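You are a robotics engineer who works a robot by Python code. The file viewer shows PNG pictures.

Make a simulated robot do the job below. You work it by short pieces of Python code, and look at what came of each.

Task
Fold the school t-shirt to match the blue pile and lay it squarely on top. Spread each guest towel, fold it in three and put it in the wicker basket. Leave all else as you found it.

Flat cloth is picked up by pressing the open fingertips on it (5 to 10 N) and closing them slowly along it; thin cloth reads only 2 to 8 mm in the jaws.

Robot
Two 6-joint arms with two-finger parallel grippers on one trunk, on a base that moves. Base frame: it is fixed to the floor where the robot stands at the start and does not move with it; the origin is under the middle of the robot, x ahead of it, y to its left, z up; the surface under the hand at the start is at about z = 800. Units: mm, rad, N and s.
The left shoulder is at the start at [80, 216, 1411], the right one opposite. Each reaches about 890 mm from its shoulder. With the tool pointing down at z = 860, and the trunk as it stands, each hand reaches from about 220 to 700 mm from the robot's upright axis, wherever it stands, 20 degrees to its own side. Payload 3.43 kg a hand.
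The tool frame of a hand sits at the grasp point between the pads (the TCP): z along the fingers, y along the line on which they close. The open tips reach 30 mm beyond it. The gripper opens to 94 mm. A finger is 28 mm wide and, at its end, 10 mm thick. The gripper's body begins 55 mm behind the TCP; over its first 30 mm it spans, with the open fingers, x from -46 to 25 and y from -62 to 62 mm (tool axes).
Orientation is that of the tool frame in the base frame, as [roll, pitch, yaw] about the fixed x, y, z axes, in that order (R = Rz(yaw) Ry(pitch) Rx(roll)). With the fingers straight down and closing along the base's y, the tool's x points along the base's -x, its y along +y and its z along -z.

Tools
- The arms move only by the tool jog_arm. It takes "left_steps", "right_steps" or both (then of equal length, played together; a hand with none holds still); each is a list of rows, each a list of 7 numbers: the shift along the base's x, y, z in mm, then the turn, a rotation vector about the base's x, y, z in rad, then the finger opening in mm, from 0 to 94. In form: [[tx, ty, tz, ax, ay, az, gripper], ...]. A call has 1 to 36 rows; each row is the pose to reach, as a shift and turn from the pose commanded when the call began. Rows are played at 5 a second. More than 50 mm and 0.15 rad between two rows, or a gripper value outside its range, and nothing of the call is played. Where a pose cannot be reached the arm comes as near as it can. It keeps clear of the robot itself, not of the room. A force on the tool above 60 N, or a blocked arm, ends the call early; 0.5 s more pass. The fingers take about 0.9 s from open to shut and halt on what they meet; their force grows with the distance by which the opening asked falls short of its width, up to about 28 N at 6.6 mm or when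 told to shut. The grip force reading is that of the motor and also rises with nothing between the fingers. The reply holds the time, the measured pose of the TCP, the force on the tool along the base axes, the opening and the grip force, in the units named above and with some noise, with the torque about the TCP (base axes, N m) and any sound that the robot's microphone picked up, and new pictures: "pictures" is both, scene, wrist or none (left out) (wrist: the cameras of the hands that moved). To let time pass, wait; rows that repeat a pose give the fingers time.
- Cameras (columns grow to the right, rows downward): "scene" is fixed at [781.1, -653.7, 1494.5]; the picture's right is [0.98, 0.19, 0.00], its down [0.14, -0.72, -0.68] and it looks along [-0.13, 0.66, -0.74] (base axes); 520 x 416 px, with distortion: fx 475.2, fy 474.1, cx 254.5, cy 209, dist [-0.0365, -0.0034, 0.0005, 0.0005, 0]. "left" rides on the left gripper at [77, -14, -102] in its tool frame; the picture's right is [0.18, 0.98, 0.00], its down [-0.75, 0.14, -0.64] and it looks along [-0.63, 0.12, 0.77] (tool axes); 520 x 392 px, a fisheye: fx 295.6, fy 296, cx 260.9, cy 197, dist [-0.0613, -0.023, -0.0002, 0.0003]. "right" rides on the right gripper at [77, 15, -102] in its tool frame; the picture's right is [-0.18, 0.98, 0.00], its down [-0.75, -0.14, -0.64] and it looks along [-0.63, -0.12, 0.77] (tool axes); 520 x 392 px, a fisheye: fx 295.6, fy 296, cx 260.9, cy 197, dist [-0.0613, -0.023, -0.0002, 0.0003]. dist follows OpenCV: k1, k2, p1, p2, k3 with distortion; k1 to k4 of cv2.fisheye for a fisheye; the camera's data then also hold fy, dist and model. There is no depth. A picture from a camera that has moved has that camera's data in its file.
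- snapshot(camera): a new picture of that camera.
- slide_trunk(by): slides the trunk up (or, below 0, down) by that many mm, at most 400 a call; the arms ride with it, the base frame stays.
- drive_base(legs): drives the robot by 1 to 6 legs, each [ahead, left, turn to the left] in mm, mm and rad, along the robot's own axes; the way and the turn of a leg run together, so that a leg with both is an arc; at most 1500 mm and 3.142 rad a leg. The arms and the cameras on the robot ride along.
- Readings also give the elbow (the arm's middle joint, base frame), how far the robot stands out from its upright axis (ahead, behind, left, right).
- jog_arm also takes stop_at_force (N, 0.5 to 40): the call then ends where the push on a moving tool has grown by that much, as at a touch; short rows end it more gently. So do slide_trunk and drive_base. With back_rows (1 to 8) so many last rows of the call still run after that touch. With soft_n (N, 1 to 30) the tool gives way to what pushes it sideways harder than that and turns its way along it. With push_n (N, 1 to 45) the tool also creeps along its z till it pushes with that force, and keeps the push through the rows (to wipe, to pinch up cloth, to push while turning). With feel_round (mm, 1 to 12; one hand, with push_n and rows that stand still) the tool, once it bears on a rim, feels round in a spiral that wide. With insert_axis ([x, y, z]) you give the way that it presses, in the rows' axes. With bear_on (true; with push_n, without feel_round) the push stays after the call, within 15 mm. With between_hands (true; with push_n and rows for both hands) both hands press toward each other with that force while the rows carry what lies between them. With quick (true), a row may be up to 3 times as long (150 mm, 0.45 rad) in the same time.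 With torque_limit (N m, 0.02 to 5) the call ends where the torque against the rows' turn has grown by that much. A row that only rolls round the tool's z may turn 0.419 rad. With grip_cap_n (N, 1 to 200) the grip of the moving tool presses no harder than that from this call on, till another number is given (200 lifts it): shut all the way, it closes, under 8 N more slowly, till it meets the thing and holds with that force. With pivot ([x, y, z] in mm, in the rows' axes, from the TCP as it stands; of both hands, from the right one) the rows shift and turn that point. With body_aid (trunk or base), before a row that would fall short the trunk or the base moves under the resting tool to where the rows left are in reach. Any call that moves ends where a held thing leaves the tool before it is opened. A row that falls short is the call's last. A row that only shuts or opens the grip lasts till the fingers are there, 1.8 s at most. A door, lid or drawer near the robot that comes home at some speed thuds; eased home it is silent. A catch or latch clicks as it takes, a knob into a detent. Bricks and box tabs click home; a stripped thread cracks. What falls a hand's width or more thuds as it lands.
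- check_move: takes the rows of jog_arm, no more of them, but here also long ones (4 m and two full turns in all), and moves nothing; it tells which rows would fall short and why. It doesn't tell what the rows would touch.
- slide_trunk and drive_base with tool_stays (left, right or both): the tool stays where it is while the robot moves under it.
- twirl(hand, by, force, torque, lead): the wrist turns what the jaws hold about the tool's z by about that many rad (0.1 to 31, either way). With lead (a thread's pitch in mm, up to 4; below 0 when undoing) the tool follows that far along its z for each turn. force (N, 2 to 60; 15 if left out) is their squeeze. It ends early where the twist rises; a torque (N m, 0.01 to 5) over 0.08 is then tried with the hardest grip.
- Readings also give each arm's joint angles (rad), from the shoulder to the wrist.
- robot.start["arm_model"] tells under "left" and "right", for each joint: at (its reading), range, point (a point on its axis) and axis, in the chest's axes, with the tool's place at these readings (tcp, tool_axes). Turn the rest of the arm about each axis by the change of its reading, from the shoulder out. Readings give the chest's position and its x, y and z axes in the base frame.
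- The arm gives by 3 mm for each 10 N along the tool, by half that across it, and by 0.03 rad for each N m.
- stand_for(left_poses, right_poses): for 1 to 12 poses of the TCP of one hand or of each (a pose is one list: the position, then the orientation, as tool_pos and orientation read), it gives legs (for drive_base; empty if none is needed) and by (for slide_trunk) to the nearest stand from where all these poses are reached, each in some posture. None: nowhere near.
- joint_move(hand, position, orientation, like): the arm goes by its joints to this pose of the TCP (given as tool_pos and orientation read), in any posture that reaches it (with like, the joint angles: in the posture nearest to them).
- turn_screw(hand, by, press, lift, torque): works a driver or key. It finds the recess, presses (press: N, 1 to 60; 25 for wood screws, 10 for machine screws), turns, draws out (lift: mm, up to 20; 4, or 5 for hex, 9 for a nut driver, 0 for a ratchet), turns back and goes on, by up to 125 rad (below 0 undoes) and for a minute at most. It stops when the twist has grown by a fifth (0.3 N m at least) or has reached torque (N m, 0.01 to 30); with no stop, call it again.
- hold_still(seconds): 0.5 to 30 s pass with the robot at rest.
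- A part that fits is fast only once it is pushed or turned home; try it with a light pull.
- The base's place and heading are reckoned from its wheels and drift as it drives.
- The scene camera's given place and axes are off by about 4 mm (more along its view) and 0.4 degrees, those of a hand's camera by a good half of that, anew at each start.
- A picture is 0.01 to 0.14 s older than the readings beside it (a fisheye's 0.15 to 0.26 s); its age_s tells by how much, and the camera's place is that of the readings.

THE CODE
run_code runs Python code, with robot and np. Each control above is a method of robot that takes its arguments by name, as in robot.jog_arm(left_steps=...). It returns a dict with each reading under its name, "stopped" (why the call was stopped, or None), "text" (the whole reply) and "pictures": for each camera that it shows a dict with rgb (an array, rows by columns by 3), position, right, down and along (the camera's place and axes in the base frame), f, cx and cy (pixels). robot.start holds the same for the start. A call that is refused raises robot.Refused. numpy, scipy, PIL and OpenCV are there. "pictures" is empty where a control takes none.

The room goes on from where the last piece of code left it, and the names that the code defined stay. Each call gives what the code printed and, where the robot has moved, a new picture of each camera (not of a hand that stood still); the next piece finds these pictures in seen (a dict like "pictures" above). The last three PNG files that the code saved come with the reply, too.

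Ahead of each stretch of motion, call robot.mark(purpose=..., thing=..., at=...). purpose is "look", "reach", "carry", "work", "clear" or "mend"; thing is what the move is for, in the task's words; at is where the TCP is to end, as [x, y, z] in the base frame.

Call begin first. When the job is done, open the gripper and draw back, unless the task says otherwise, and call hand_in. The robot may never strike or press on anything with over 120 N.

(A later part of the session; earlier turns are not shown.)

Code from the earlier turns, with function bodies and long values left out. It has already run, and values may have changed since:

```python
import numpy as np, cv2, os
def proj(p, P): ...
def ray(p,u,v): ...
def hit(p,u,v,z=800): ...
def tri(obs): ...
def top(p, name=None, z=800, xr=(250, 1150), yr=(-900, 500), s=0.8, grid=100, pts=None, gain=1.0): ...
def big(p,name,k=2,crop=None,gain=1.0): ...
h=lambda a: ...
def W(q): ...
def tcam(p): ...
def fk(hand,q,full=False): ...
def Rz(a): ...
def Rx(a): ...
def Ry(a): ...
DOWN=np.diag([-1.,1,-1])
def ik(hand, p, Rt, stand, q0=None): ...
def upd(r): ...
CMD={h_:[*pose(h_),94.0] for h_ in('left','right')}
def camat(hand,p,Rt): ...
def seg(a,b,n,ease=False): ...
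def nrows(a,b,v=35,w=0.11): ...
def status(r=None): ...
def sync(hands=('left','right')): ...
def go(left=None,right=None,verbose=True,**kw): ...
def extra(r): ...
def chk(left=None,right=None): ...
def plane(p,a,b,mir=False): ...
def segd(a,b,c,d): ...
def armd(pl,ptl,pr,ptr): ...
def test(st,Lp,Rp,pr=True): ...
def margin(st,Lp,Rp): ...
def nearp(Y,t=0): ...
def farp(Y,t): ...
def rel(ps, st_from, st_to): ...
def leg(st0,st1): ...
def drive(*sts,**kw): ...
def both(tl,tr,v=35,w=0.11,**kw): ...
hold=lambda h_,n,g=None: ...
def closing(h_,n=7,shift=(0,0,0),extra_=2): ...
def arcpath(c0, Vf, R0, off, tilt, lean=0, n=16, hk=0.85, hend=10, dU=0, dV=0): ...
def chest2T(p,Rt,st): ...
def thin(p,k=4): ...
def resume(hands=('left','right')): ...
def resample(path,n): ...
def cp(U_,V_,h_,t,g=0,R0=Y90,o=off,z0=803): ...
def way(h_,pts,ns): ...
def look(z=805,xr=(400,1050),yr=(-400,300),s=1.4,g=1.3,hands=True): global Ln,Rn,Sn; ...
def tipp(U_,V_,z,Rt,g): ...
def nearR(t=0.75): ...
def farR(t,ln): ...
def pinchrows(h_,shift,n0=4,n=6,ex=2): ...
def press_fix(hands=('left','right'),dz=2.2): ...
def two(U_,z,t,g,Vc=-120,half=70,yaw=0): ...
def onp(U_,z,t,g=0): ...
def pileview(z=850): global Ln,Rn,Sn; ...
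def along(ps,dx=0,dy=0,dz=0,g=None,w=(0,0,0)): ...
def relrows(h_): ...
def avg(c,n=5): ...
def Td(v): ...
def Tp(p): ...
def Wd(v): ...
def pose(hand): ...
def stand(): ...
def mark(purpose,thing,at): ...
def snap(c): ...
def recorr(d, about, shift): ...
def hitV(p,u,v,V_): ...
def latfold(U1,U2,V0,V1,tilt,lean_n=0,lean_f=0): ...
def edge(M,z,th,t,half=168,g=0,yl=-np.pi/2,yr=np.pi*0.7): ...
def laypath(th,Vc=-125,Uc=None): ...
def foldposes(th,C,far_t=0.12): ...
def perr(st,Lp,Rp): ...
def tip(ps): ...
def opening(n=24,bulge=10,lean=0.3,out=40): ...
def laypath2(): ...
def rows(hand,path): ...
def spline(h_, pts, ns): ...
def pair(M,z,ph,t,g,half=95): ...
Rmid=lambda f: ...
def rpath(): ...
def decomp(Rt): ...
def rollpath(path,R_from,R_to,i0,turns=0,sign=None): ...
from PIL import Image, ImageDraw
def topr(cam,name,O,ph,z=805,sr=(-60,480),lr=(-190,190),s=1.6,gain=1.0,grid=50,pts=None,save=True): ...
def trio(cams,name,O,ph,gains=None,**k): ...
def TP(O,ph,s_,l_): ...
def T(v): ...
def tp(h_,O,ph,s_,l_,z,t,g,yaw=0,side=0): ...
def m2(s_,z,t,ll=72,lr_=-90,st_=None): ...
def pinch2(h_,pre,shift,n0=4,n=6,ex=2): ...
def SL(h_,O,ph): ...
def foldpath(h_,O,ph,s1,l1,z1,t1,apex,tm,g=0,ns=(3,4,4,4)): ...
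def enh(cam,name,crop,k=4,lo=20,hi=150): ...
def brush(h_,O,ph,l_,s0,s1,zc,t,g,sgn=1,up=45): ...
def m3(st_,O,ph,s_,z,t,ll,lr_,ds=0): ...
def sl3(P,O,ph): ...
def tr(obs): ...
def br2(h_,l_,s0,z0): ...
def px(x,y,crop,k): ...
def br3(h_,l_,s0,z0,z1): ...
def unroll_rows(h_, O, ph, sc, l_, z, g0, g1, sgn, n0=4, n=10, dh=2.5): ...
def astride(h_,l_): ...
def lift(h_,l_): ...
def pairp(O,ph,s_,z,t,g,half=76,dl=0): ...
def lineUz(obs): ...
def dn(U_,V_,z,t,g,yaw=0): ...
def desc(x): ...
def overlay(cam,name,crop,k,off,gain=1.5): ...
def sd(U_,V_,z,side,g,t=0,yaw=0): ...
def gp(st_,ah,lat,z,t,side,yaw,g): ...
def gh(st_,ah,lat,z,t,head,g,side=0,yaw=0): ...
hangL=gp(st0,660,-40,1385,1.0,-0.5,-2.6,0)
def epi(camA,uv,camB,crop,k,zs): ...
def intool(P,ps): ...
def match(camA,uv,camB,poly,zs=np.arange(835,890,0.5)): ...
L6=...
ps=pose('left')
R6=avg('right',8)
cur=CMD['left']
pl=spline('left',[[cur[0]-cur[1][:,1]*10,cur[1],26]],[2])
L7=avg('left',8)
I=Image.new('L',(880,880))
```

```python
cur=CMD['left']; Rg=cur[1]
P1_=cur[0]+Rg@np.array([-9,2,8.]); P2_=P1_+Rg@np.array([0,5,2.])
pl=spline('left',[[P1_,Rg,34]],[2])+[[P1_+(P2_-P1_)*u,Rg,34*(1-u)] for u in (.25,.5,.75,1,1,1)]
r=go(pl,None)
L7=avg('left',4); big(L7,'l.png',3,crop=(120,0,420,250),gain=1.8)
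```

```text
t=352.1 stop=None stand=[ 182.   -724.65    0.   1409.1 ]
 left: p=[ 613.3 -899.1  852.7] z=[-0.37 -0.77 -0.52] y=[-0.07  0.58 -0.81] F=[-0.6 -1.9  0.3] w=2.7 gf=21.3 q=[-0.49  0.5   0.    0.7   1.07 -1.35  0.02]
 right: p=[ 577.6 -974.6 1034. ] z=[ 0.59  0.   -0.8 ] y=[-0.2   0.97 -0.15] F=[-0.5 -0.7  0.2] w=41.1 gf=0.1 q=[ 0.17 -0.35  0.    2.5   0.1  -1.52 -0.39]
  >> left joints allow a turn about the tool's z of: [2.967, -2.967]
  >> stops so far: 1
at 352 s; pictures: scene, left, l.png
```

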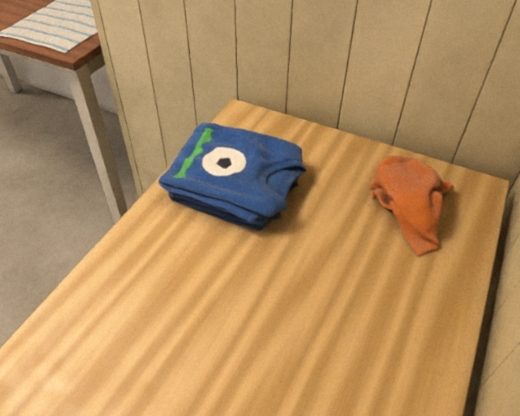

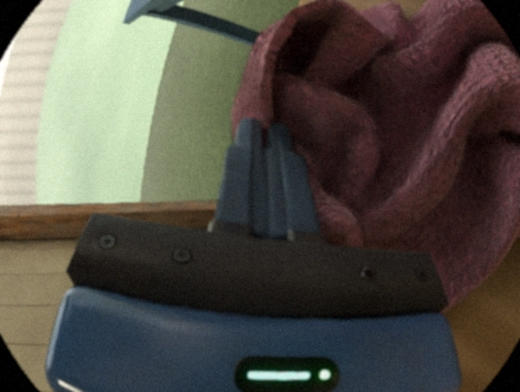

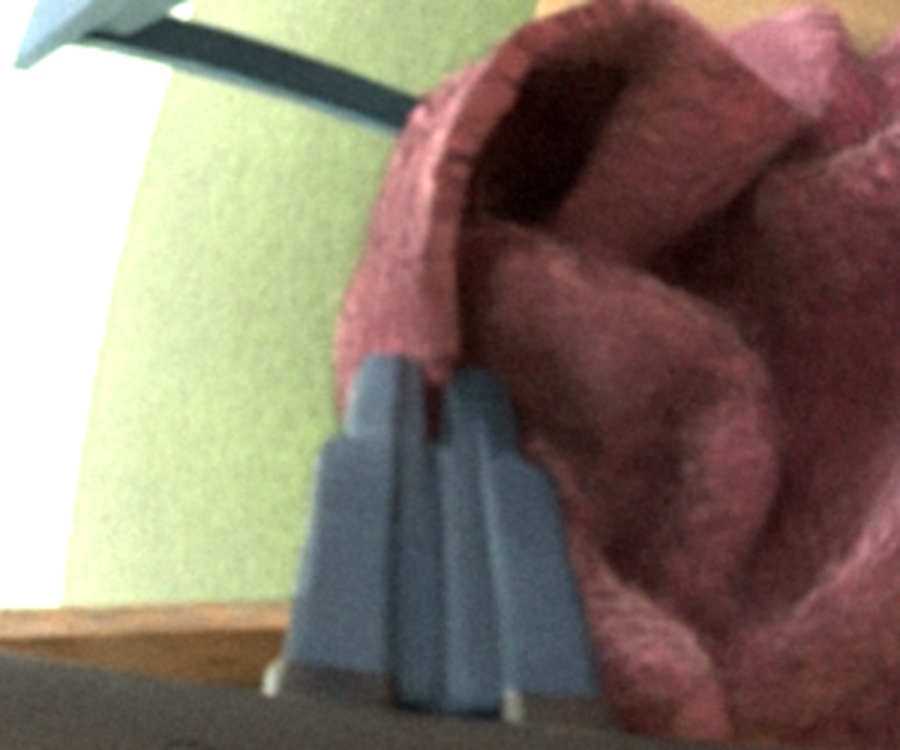

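```python
cur=CMD['left']
mark('carry','pink guest towel: lift it to hang by one corner',hangL[0])
pl=spline('left',[[cur[0]+np.array([5,25,35.]),cur[1],0],[cur[0]+np.array([15,90,170.]),cur[1],0]],[4,8])
txt=robot.check_move(left_steps=rows('left',pl))['text']; print(txt)
r=go(pl,None)
L7=avg('left',3); R7=avg('right',3); big(L7,'l.png',1.8,gain=1.4); big(R7,'r.png',1.8,gain=1.1)
```

```text
every row is in reach
t=355.0 stop=None stand=[ 182.   -724.65    0.   1409.1 ]
 left: p=[ 628.  -808.5 1022.6] z=[-0.37 -0.77 -0.52] y=[-0.07  0.58 -0.81] F=[ 1.3 -2.1 -2.3] w=2.7 gf=21.6 q=[-0.3   0.32  0.    1.52  1.07 -1.84  0.49]
 right: p=[ 577.5 -974.4 1034.1] z=[ 0.59  0.   -0.8 ] y=[-0.2   0.97 -0.15] F=[-0.8 -0.6  0. ] w=41.1 gf=0.1 q=[ 0.17 -0.35  0.    2.5   0.1  -1.52 -0.39]
  >> left joints allow a turn about the tool's z of: [3.491, -2.443]
  >> stops so far: 1
at 355 s; pictures: scene, left, l.png, r.png
```

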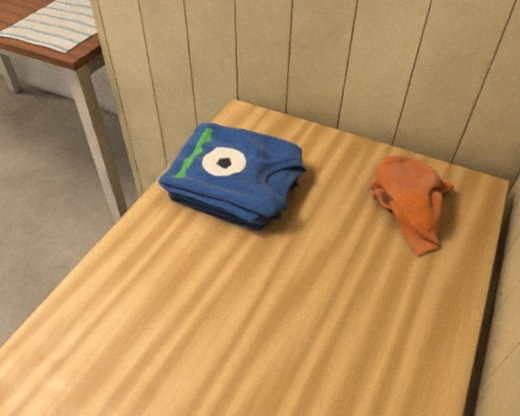

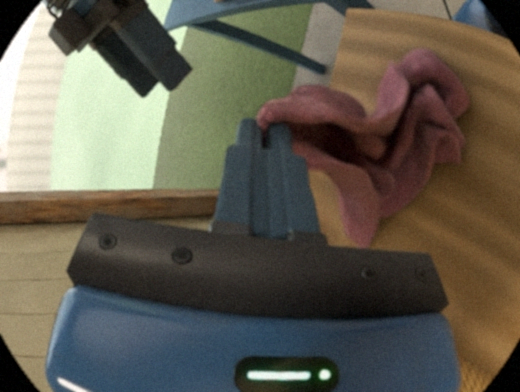

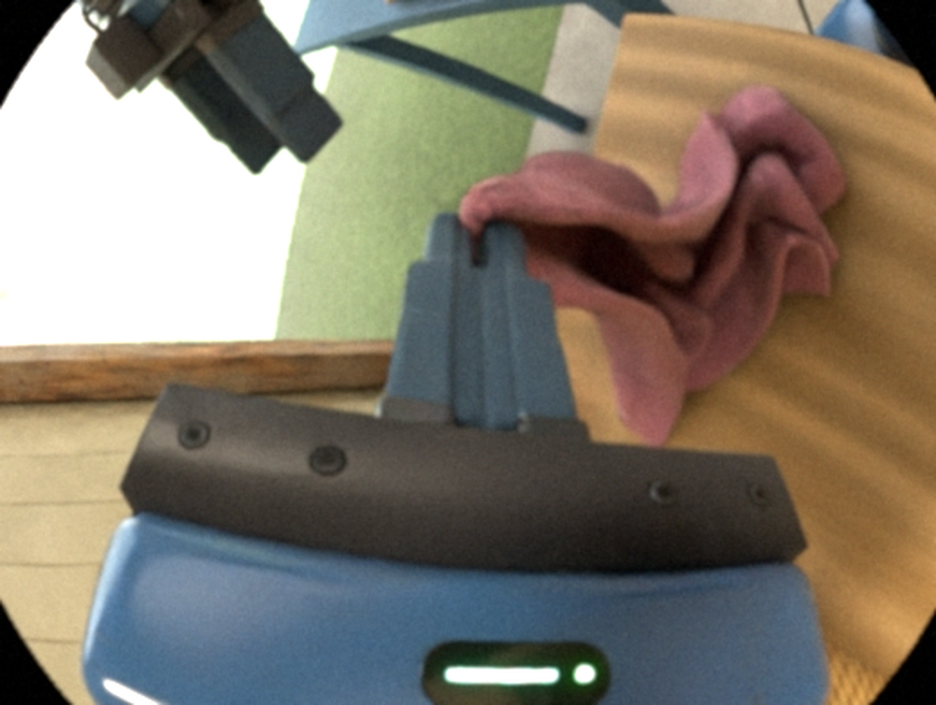

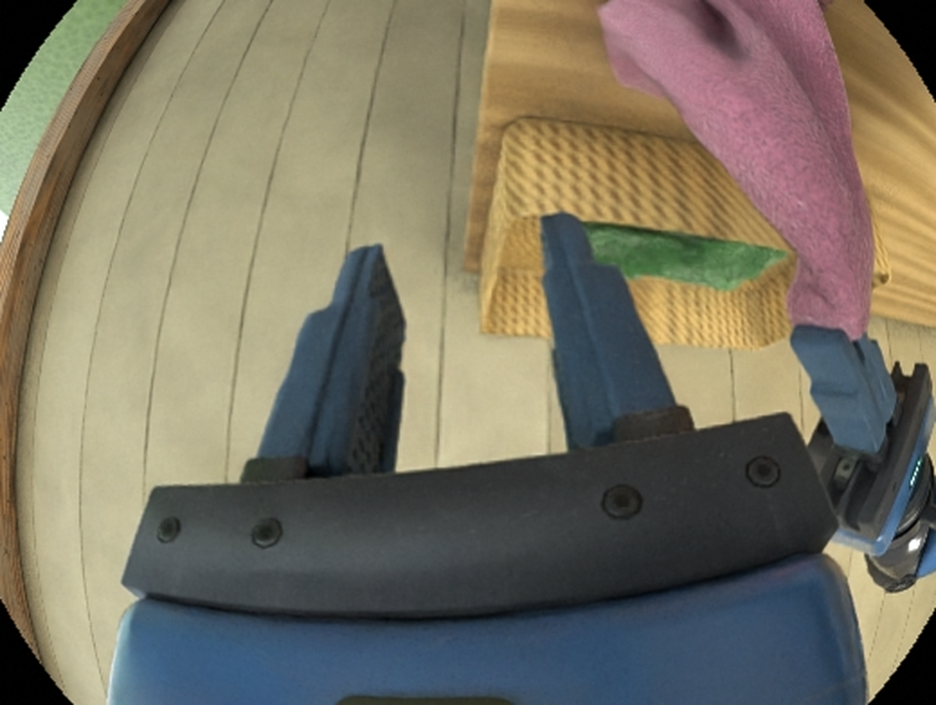

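```python
st0=stand()
hangL=gp(st0,525,-10,1295,1.0,-0.45,-2.6,0)
Wl=[gp(st0,465,-60,1110,0.45,-0.85,-0.5,0),gp(st0,500,-25,1220,0.8,-0.6,-1.5,0),hangL]
pl=spline('left',Wl,[8,10,11])
viewR=gh(st0,480,-170,1045,1.35,1.15,42)
pr=spline('right',[gh(st0,455,-260,1020,0.8,0.25,42,yaw=0.2),gh(st0,480,-230,1035,1.1,0.7,42,yaw=0.1),viewR],[8,10,11])
txt=robot.check_move(left_steps=rows('left',pl),right_steps=rows('right',pr))['text']; print(txt)
print([tuple(float(x) for x in margin(st0,[a],[b])) for a,b in zip(pl[::3]+[pl[-1]],pr[::3]+[pr[-1]])])
print([round(np.linalg.norm((tip(a)-tip(b))[:2])) for a,b in zip(pl[::3],pr[::3])])
if txt.startswith('every'):
    r=go(pl,pr)
    L3=avg('left',3); R3=avg('right',3); big(L3,'l.png',1.8,gain=1.2); big(R3,'r.png',1.8,gain=1.1)
```

```text
every row is in reach
[(0.0, 182.0, 0.18, 1.64), (0.0, 210.0, 0.21, 1.94), (0.0, 237.0, 0.32, 2.17), (0.0, 259.0, 0.29, 2.28), (0.0, 279.0, 0.21, 2.28), (0.0, 296.0, 0.18, 2.21), (0.0, 309.0, 0.16, 2.13), (0.0, 319.0, 0.1, 2.05), (0.0, 325.0, 0.08, 1.97), (0.0, 328.0, 0.1, 1.89), (0.0, 328.0, 0.11, 1.86)]
[154, 179, 196, 206, 209, 209, 204, 197, 186, 172]
t=362.2 stop=None stand=[ 182.   -724.65    0.   1409.1 ]
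 left: p=[ 684.8 -721.1 1308.8] z=[ 0.76 -0.43 -0.49] y=[-0.04 -0.77  0.63] F=[ 2.5  0.8 -2.9] w=2.7 gf=21.1 q=[-0.43  0.48  0.    2.48  0.08 -1.89 -2.35]
 right: p=[ 650.9 -921.3 1051.6] z=[ 0.4   0.89 -0.22] y=[-0.91  0.41 -0.  ] F=[ 3.2 -3.3 -0.4] w=41.1 gf=0.1 q=[ 0.48 -0.01  0.    1.86  1.38 -1.69 -1.32]
  >> left joints allow a turn about the tool's z of: [0.524, -5.236]
  >> right joints allow a turn about the tool's z of: [4.189, -1.571]
  >> stops so far: 1
at 362 s; pictures: scene, right, left, l.png, r.png
```

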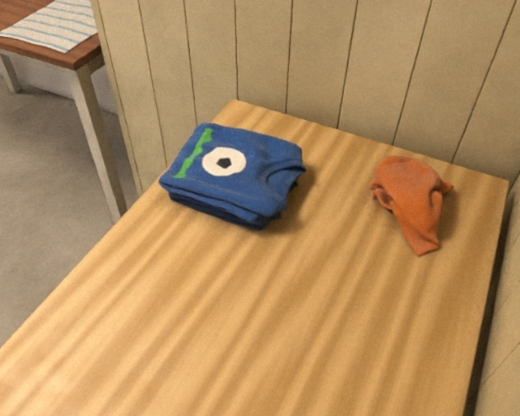

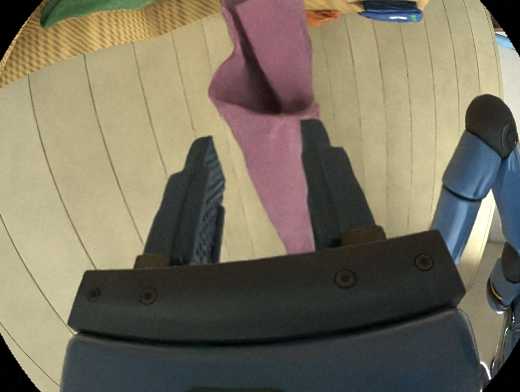

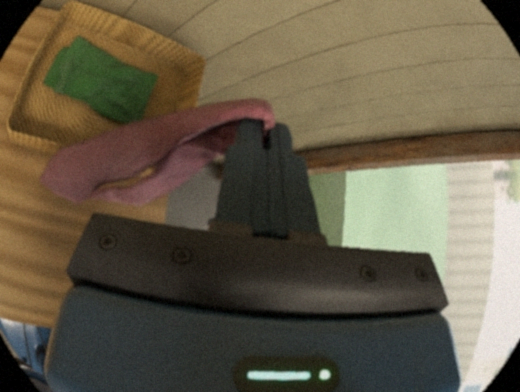

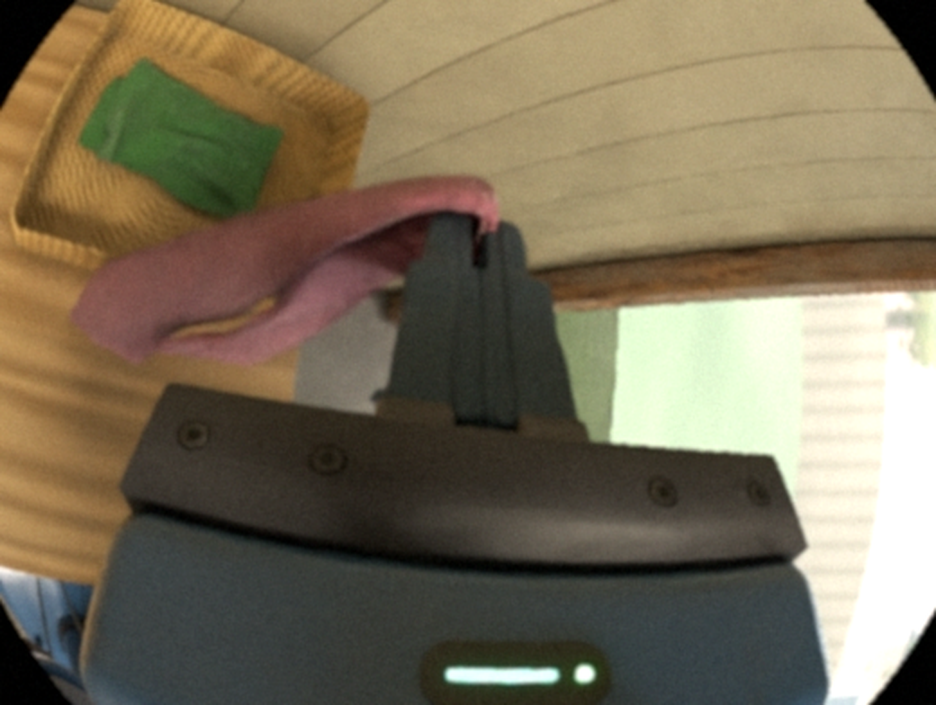

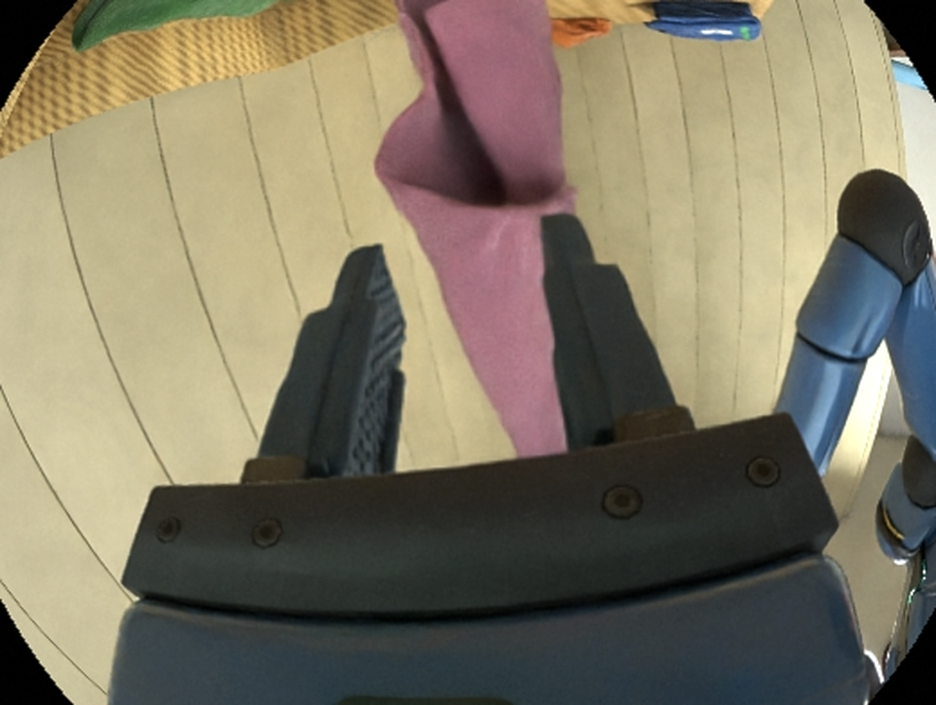

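```python
L3=avg('left',6); R3=avg('right',6)
big(R3,'r.png',5,crop=(190,0,350,170),gain=1.3); big(L3,'l.png',5,crop=(30,85,290,215),gain=1.7)
def raypt(c,u,v,dist):
    p0=np.asarray(c['position']); p1=hit(c,u,v,p0[2]+1.0); dd=p1-p0; dd/=np.linalg.norm(dd)
    if dd@np.asarray(c['along'])<0: dd=-dd
    return p0+dd*dist
for nm,(u,v) in (('P3',(576/1.8,188/1.8)),('fold',(377/1.8,168/1.8))):
    print(nm)
    for dist in (220,250,280,310,340):
        P=raypt(R3,u,v,dist); print('  ',dist,np.round(P),round(np.linalg.norm(P-tip(CMD['left']))),np.round((np.array(proj(L3,P)[:2])-[30,85]+.5)*5))
```

```text
P3
   220 [ 652. -814. 1039.] 274 [638. 782.]
   250 [ 660. -786. 1045.] 260 [557. 739.]
   280 [ 669. -758. 1050.] 249 [470. 691.]
   310 [ 677. -730. 1056.] 241 [379. 637.]
   340 [ 685. -701. 1061.] 237 [283. 579.]
fold
   220 [ 723. -847. 1017.] 301 [728. 549.]
   250 [ 741. -824. 1020.] 292 [673. 472.]
   280 [ 759. -800. 1022.] 286 [617. 391.]
   310 [ 777. -776. 1025.] 283 [561. 307.]
   340 [ 795. -752. 1027.] 283 [505. 221.]
at 365 s; pictures: r.png, l.png
```

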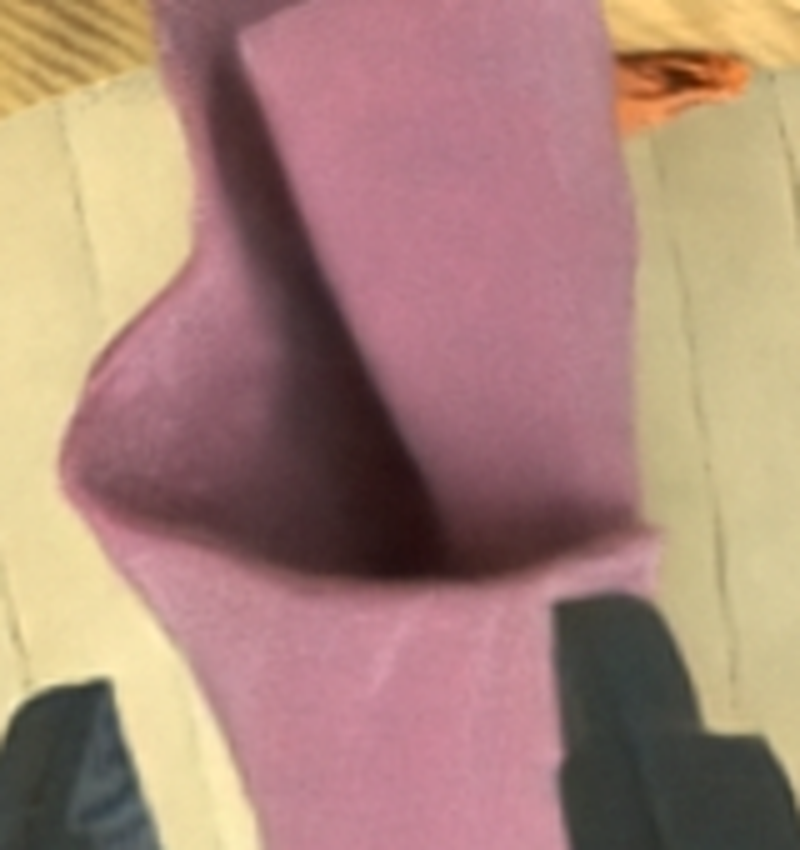

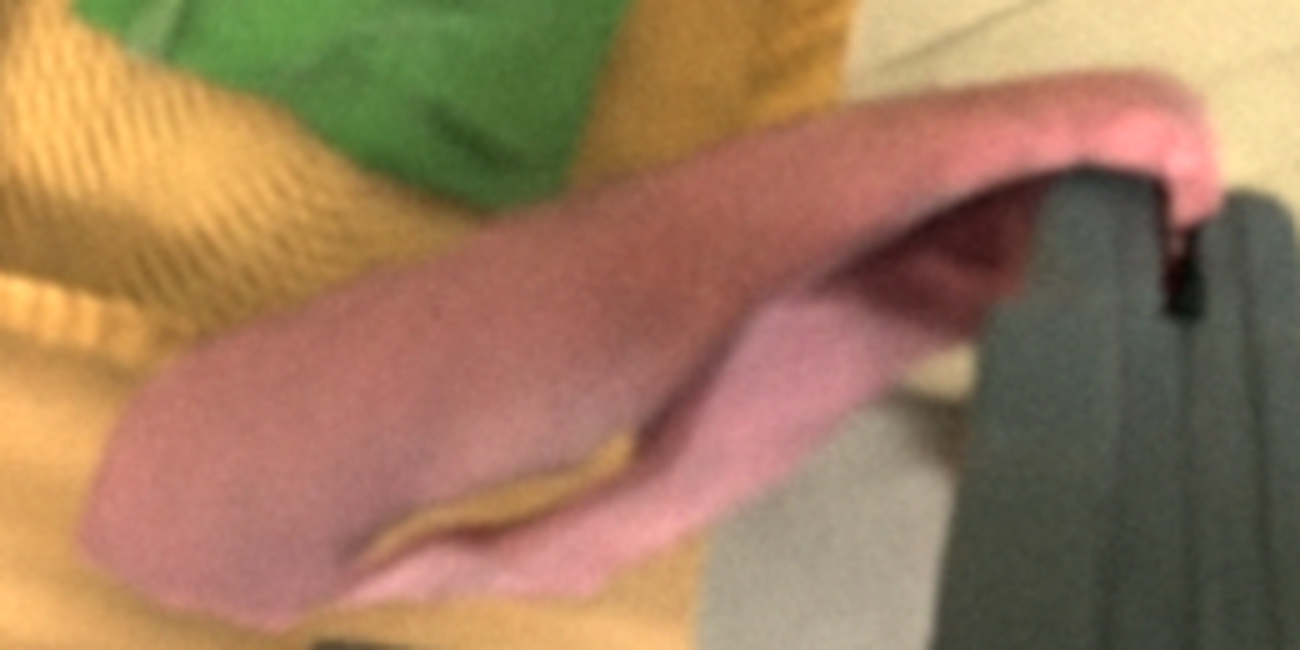

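```python
hang2=gh(st0,540,-20,1295,0,0.25,0,side=-1.15,yaw=-np.pi/2)
print(np.round(hang2[1],2),margin(st0,[hang2],[CMD['right']]))
pl=seg(CMD['left'],hang2,nrows(CMD['left'],hang2,35,0.10),True)
txt=robot.check_move(left_steps=rows('left',pl))['text']; print(len(pl),txt)
if txt.startswith('every'):
    mark('work','pink guest towel: fan its short edge out',hang2[0])
    r=go(pl,None)
    r=robot.hold_still(seconds=0.8); upd(r)
    L3=avg('left',3); R3=avg('right',3); big(L3,'l.png',1.8,gain=1.2); big(R3,'r.png',1.8,gain=1.1)
```

```text
[[-0.1   0.97  0.23]
 [ 0.4   0.25 -0.88]
 [-0.91 -0.   -0.41]] (0.0, 333, np.float64(0.2), np.float64(1.86))
21 left hand would fall short: row 6, 7, 8, 9, 10, 11, 12, 13 (row 6: joint 5 at its end (1 is at the shoulder); short by 2.0 mm and 0.105 rad; another posture of the arm reaches the last pose; with body_aid the robot looks for a place from which the rows are in reach)
at 366 s; pictures: scene
```

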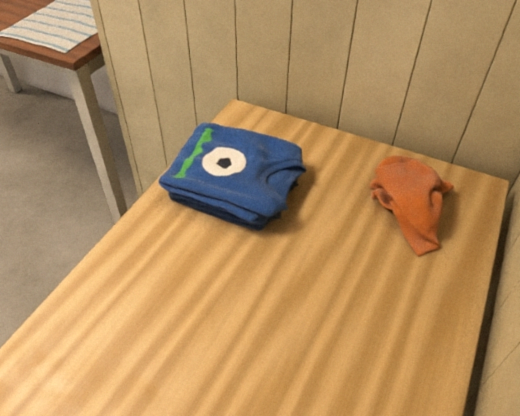

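```python
def hpr(R_):
    z=R_[:,2]; head=np.arctan2(z[1],z[0]); t=np.arccos(-z[2])
    M=(Rz(head)@Ry(-t)).T@R_@DOWN.T
    return np.array([head,t,np.arctan2(M[1,0],M[0,0])])
def Rhpr(a): return Rz(a[0])@Ry(-a[1])@Rz(a[2])@DOWN
def segh(a,b,n,ease=True,wrap=True):
    A_,B_=hpr(a[1]),hpr(b[1]); dlt=B_-A_
    if wrap: dlt=(dlt+np.pi)%(2*np.pi)-np.pi
    out=[]
    for i in range(1,n+1):
        u=i/n
        if ease: u=0.6*u+0.4*(0.5-0.5*np.cos(np.pi*u))
        R_=Rhpr(A_+dlt*u); out.append([tip(a)+(tip(b)-tip(a))*u-R_[:,2]*30,R_,a[2]+(b[2]-a[2])*u])
    return out
print(hpr(CMD['left'][1]),hpr(hang2[1]))
pl=segh(CMD['left'],hang2,18)
txt=robot.check_move(left_steps=rows('left',pl))['text']; print(len(pl),txt)
if txt.startswith('every'):
    mark('work','pink guest towel: fan its short edge out',hang2[0])
    r=go(pl,None)
    L3=avg('left',3); R3=avg('right',3); big(L3,'l.png',1.8,gain=1.2); big(R3,'r.png',1.8,gain=1.1)
```

```text
[-0.52012777  1.06270148 -2.32765151] [-1.31979633  1.15        0.        ]
18 every row is in reach
t=369.5 stop=None stand=[ 182.   -724.65    0.   1409.1 ]
 left: p=[ 715.9 -717.6 1306.8] z=[ 0.22 -0.88 -0.41] y=[ 0.97  0.25 -0.  ] F=[ 0.1 -0.6 -2.2] w=2.7 gf=21.5 q=[-0.06  0.58  0.    2.08  1.1  -1.81 -0.47]
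 right: p=[ 650.7 -920.8 1051.3] z=[ 0.4   0.89 -0.22] y=[-0.91  0.41 -0.  ] F=[ 3.5 -3.3 -0.4] w=41.1 gf=0.1 q=[ 0.48 -0.02  0.    1.86  1.37 -1.69 -1.32]
  >> left joints allow a turn about the tool's z of: [2.443, -3.316]
  >> stops so far: 1
at 370 s; pictures: scene, left, l.png, r.png
```

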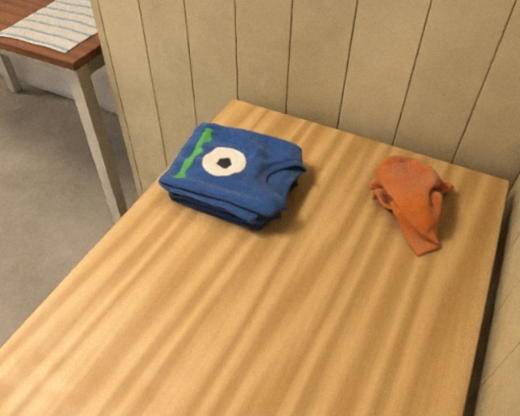

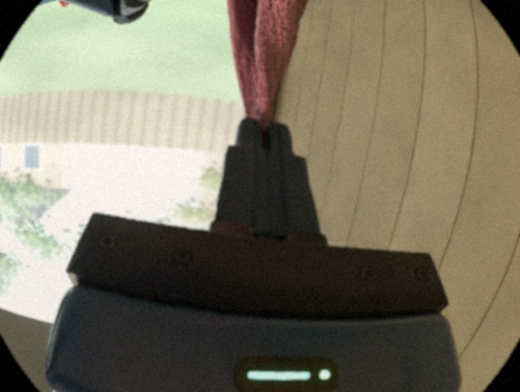

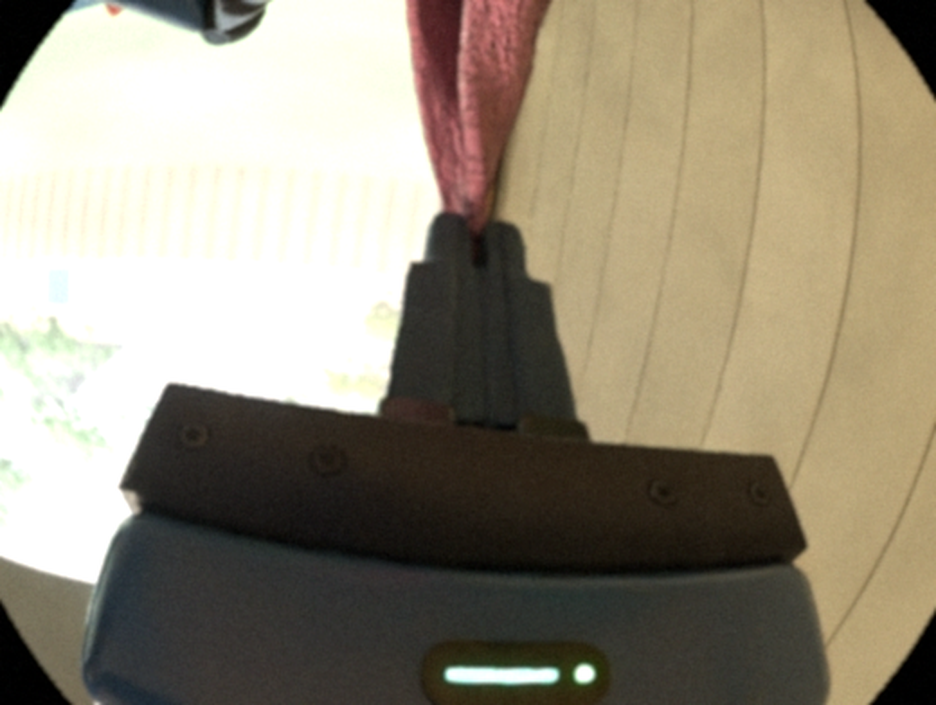

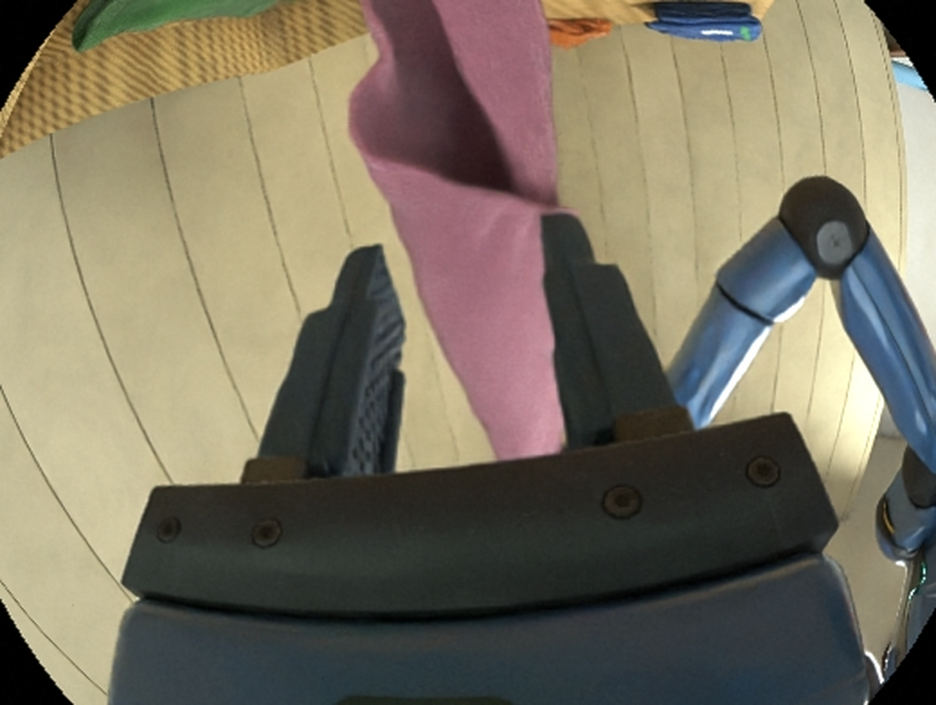

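```python
mark('carry','pink guest towel',(720,-165,1307))
r=drive((180,-170,0.0,1409))
S=avg('scene',3); R3=avg('right',3); big(S,'s.png',2,gain=1.1); big(R3,'r.png',1.8,gain=1.1)
for h_ in ('left','right'):
    p_,R_=pose(h_)[:2]
    print(h_,[np.round(np.array(proj(S,p_+R_[:,2]*30+R_[:,1]*k_)[:2])*2) for k_ in ((0,) if h_=='left' else (-25,25))])
```

```text
t=372.9 stop=None stand=[ 178.32 -178.37   -0.   1409.1 ]
 left: p=[ 716.9 -166.7 1306.7] z=[ 0.22 -0.89 -0.41] y=[ 0.97  0.24 -0.  ] F=[ 0.2  0.3 -1.2] w=2.7 gf=22.1 q=[-0.06  0.58  0.    2.08  1.1  -1.81 -0.47]
 right: p=[ 650.8 -369.9 1051.7] z=[ 0.41  0.89 -0.22] y=[-0.91  0.42 -0.  ] F=[ 2.1 -1.5  0.8] w=41.1 gf=0.1 q=[ 0.48 -0.02  0.    1.86  1.37 -1.69 -1.32]
  >> stops so far: 1
left [array([284., 197.])]
right [array([111., 798.]), array([ 71., 720.])]
at 373 s; pictures: scene, right, left, s.png, r.png
```

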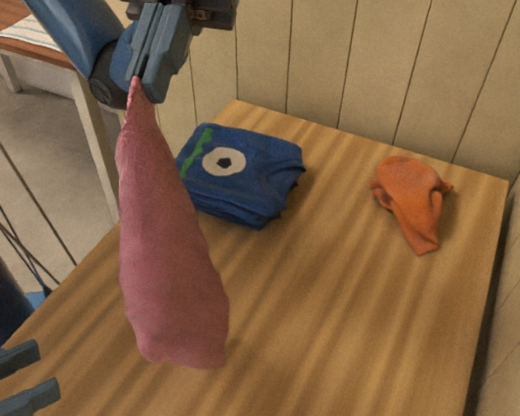

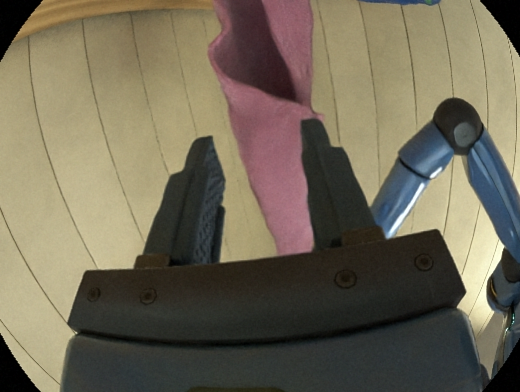

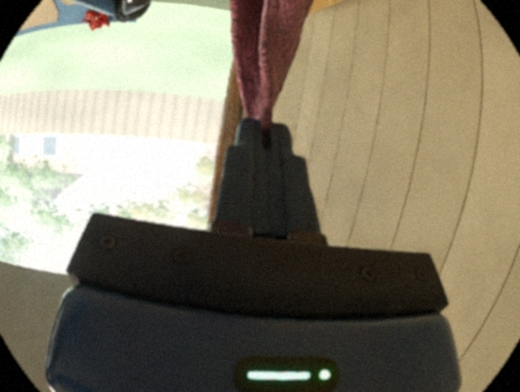

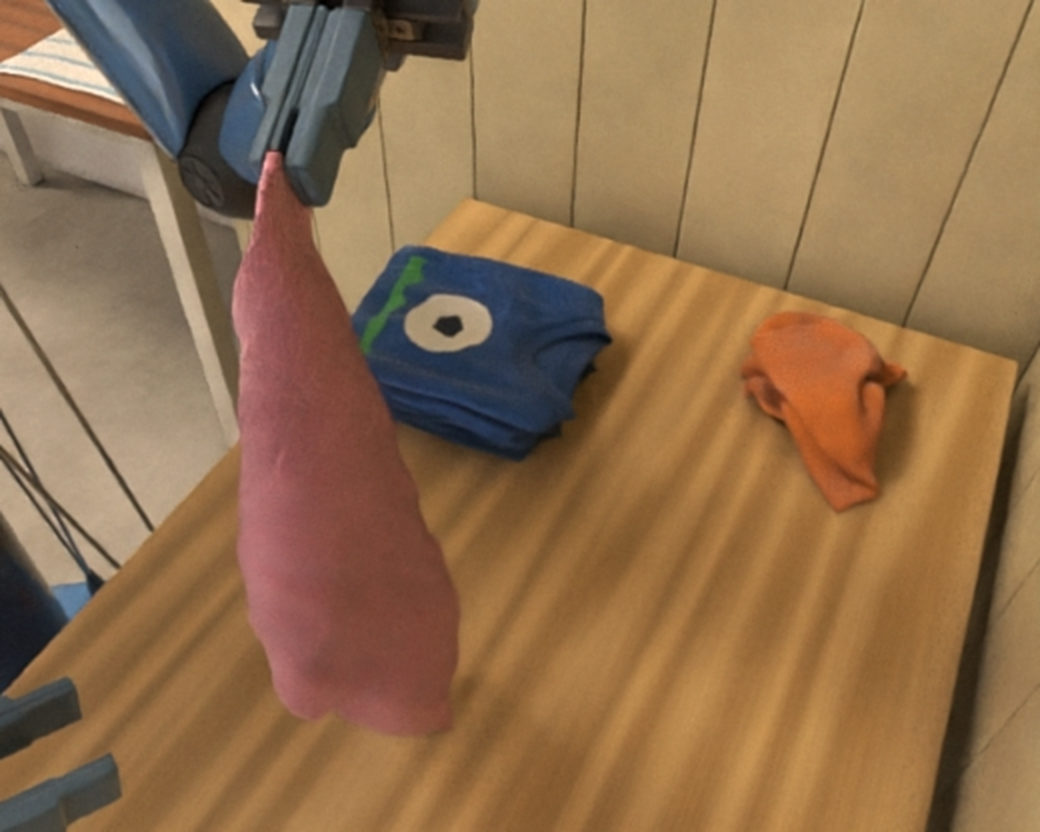

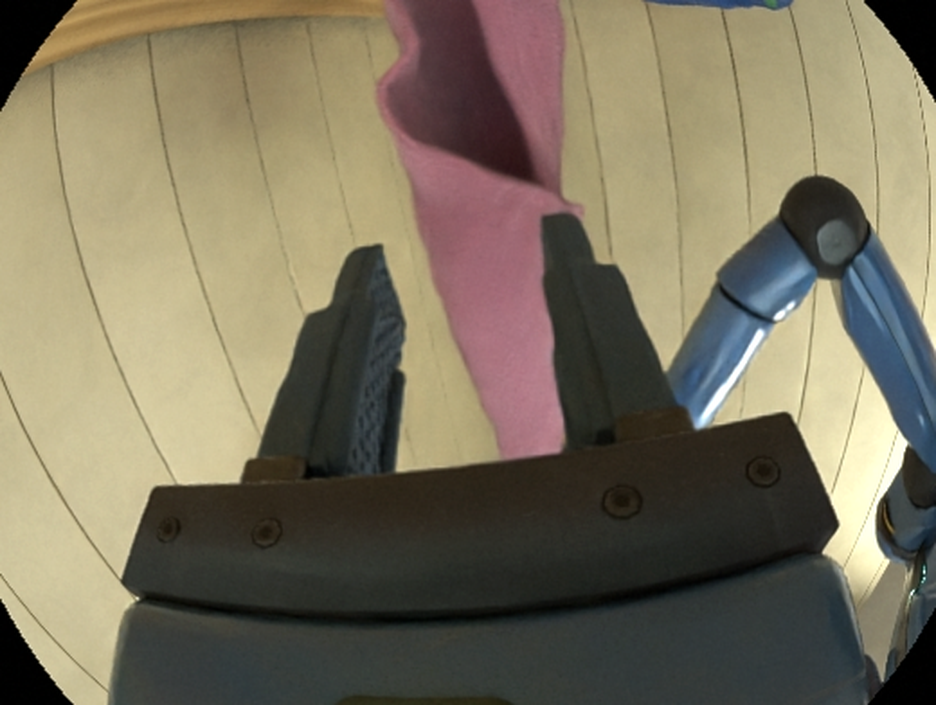

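```python
status()
S=avg('scene');L=avg('left');Rr_=avg('right')
from PIL import Image
Image.fromarray(S['rgb']).resize((1040,832),Image.LANCZOS).save('s.png')
Image.fromarray(L['rgb']).resize((1040,784),Image.LANCZOS).save('l.png')
Image.fromarray(Rr_['rgb'][::-1,::-1]).resize((1040,784),Image.LANCZOS).save('r.png')
```

```text
t=372.9 stop=None stand=[ 178.32 -178.37   -0.   1409.1 ]
 left: p=[ 716.9 -166.7 1306.7] z=[ 0.22 -0.89 -0.41] y=[ 0.97  0.24 -0.  ] F=[ 0.2  0.3 -1.2] w=2.7 gf=22.1 q=[-0.06  0.58  0.    2.08  1.1  -1.81 -0.47]
 right: p=[ 650.8 -369.9 1051.7] z=[ 0.41  0.89 -0.22] y=[-0.91  0.42 -0.  ] F=[ 2.1 -1.5  0.8] w=41.1 gf=0.1 q=[ 0.48 -0.02  0.    1.86  1.37 -1.69 -1.32]
at 376 s; pictures: s.png, l.png, r.png
```

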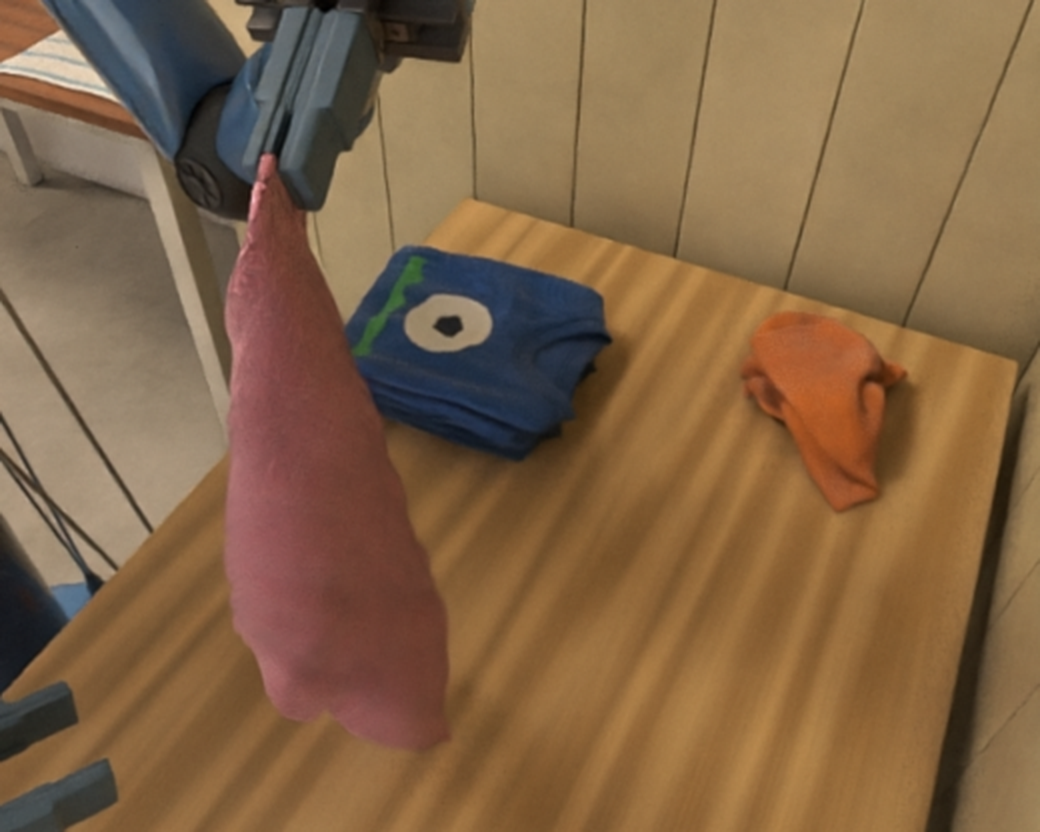

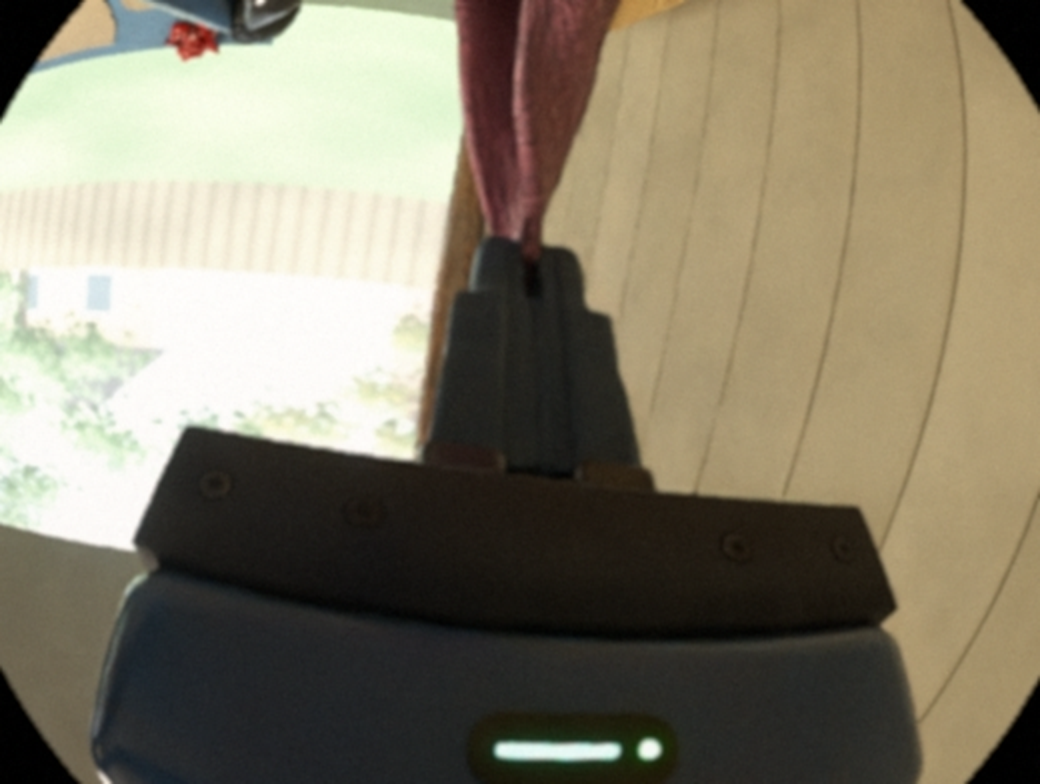

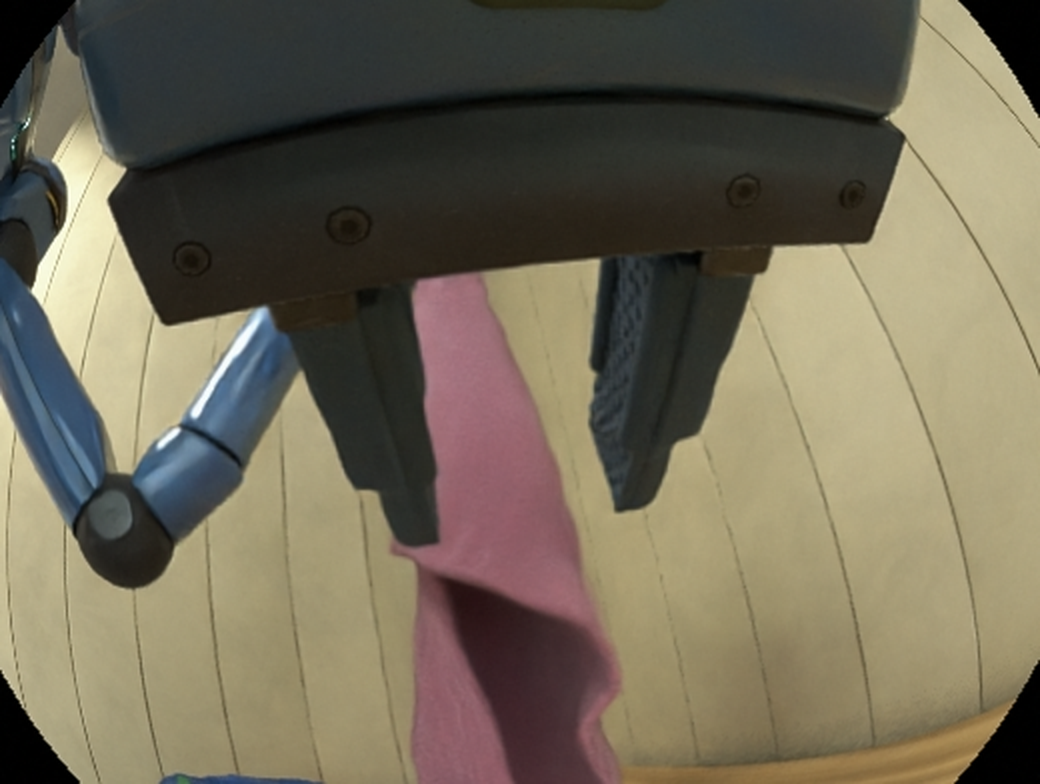

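```python
S=avg('scene',8);R1=avg('right',8)
print(S['position'],R1['position'])
im=Image.fromarray(S['rgb']).resize((1560,1248),Image.LANCZOS);D=ImageDraw.Draw(im)
for d in range(180,340,10):
    P=raypt(R1,323.3,117.2,d);u,v,ok=proj(S,P);print(d,P.round(),round(float(u),1),round(float(v),1), np.linalg.norm(P-tip(pose('left'))).round())
    D.ellipse([(u+.5)*3-2,(v+.5)*3-2,(u+.5)*3+2,(v+.5)*3+2],outline=(0,255,0))
im.crop((150,500,850,1200)).resize((1050,1050),Image.LANCZOS).save('s.png')
a=R1['rgb'][::-1,::-1][230:392,150:350]
Image.fromarray(np.clip(a*1.3,0,255).astype(np.uint8)).resize((1000,810),Image.LANCZOS).save('r.png')
```

```text
[ 929.26055456 -417.03203923 1494.5       ] [ 589.2405965  -472.22005166  998.2       ]
180 [ 639. -304. 1039.] 56.4 339.3 291.0
190 [ 642. -295. 1041.] 63.8 332.2 285.0
200 [ 645. -286. 1043.] 71.2 325.2 279.0
210 [ 648. -276. 1046.] 78.5 318.2 273.0
220 [ 650. -267. 1048.] 85.7 311.3 267.0
230 [ 653. -258. 1050.] 92.9 304.5 262.0
240 [ 656. -248. 1053.] 99.9 297.8 257.0
250 [ 659. -239. 1055.] 106.9 291.1 252.0
260 [ 662. -230. 1057.] 113.9 284.5 248.0
270 [ 664. -220. 1059.] 120.8 278.0 244.0
280 [ 667. -211. 1062.] 127.6 271.5 240.0
290 [ 670. -202. 1064.] 134.3 265.1 237.0
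300 [ 673. -192. 1066.] 140.9 258.8 234.0
310 [ 675. -183. 1068.] 147.5 252.5 231.0
320 [ 678. -173. 1071.] 154.0 246.3 229.0
330 [ 681. -164. 1073.] 160.5 240.2 227.0
at 379 s; pictures: s.png, r.png
```

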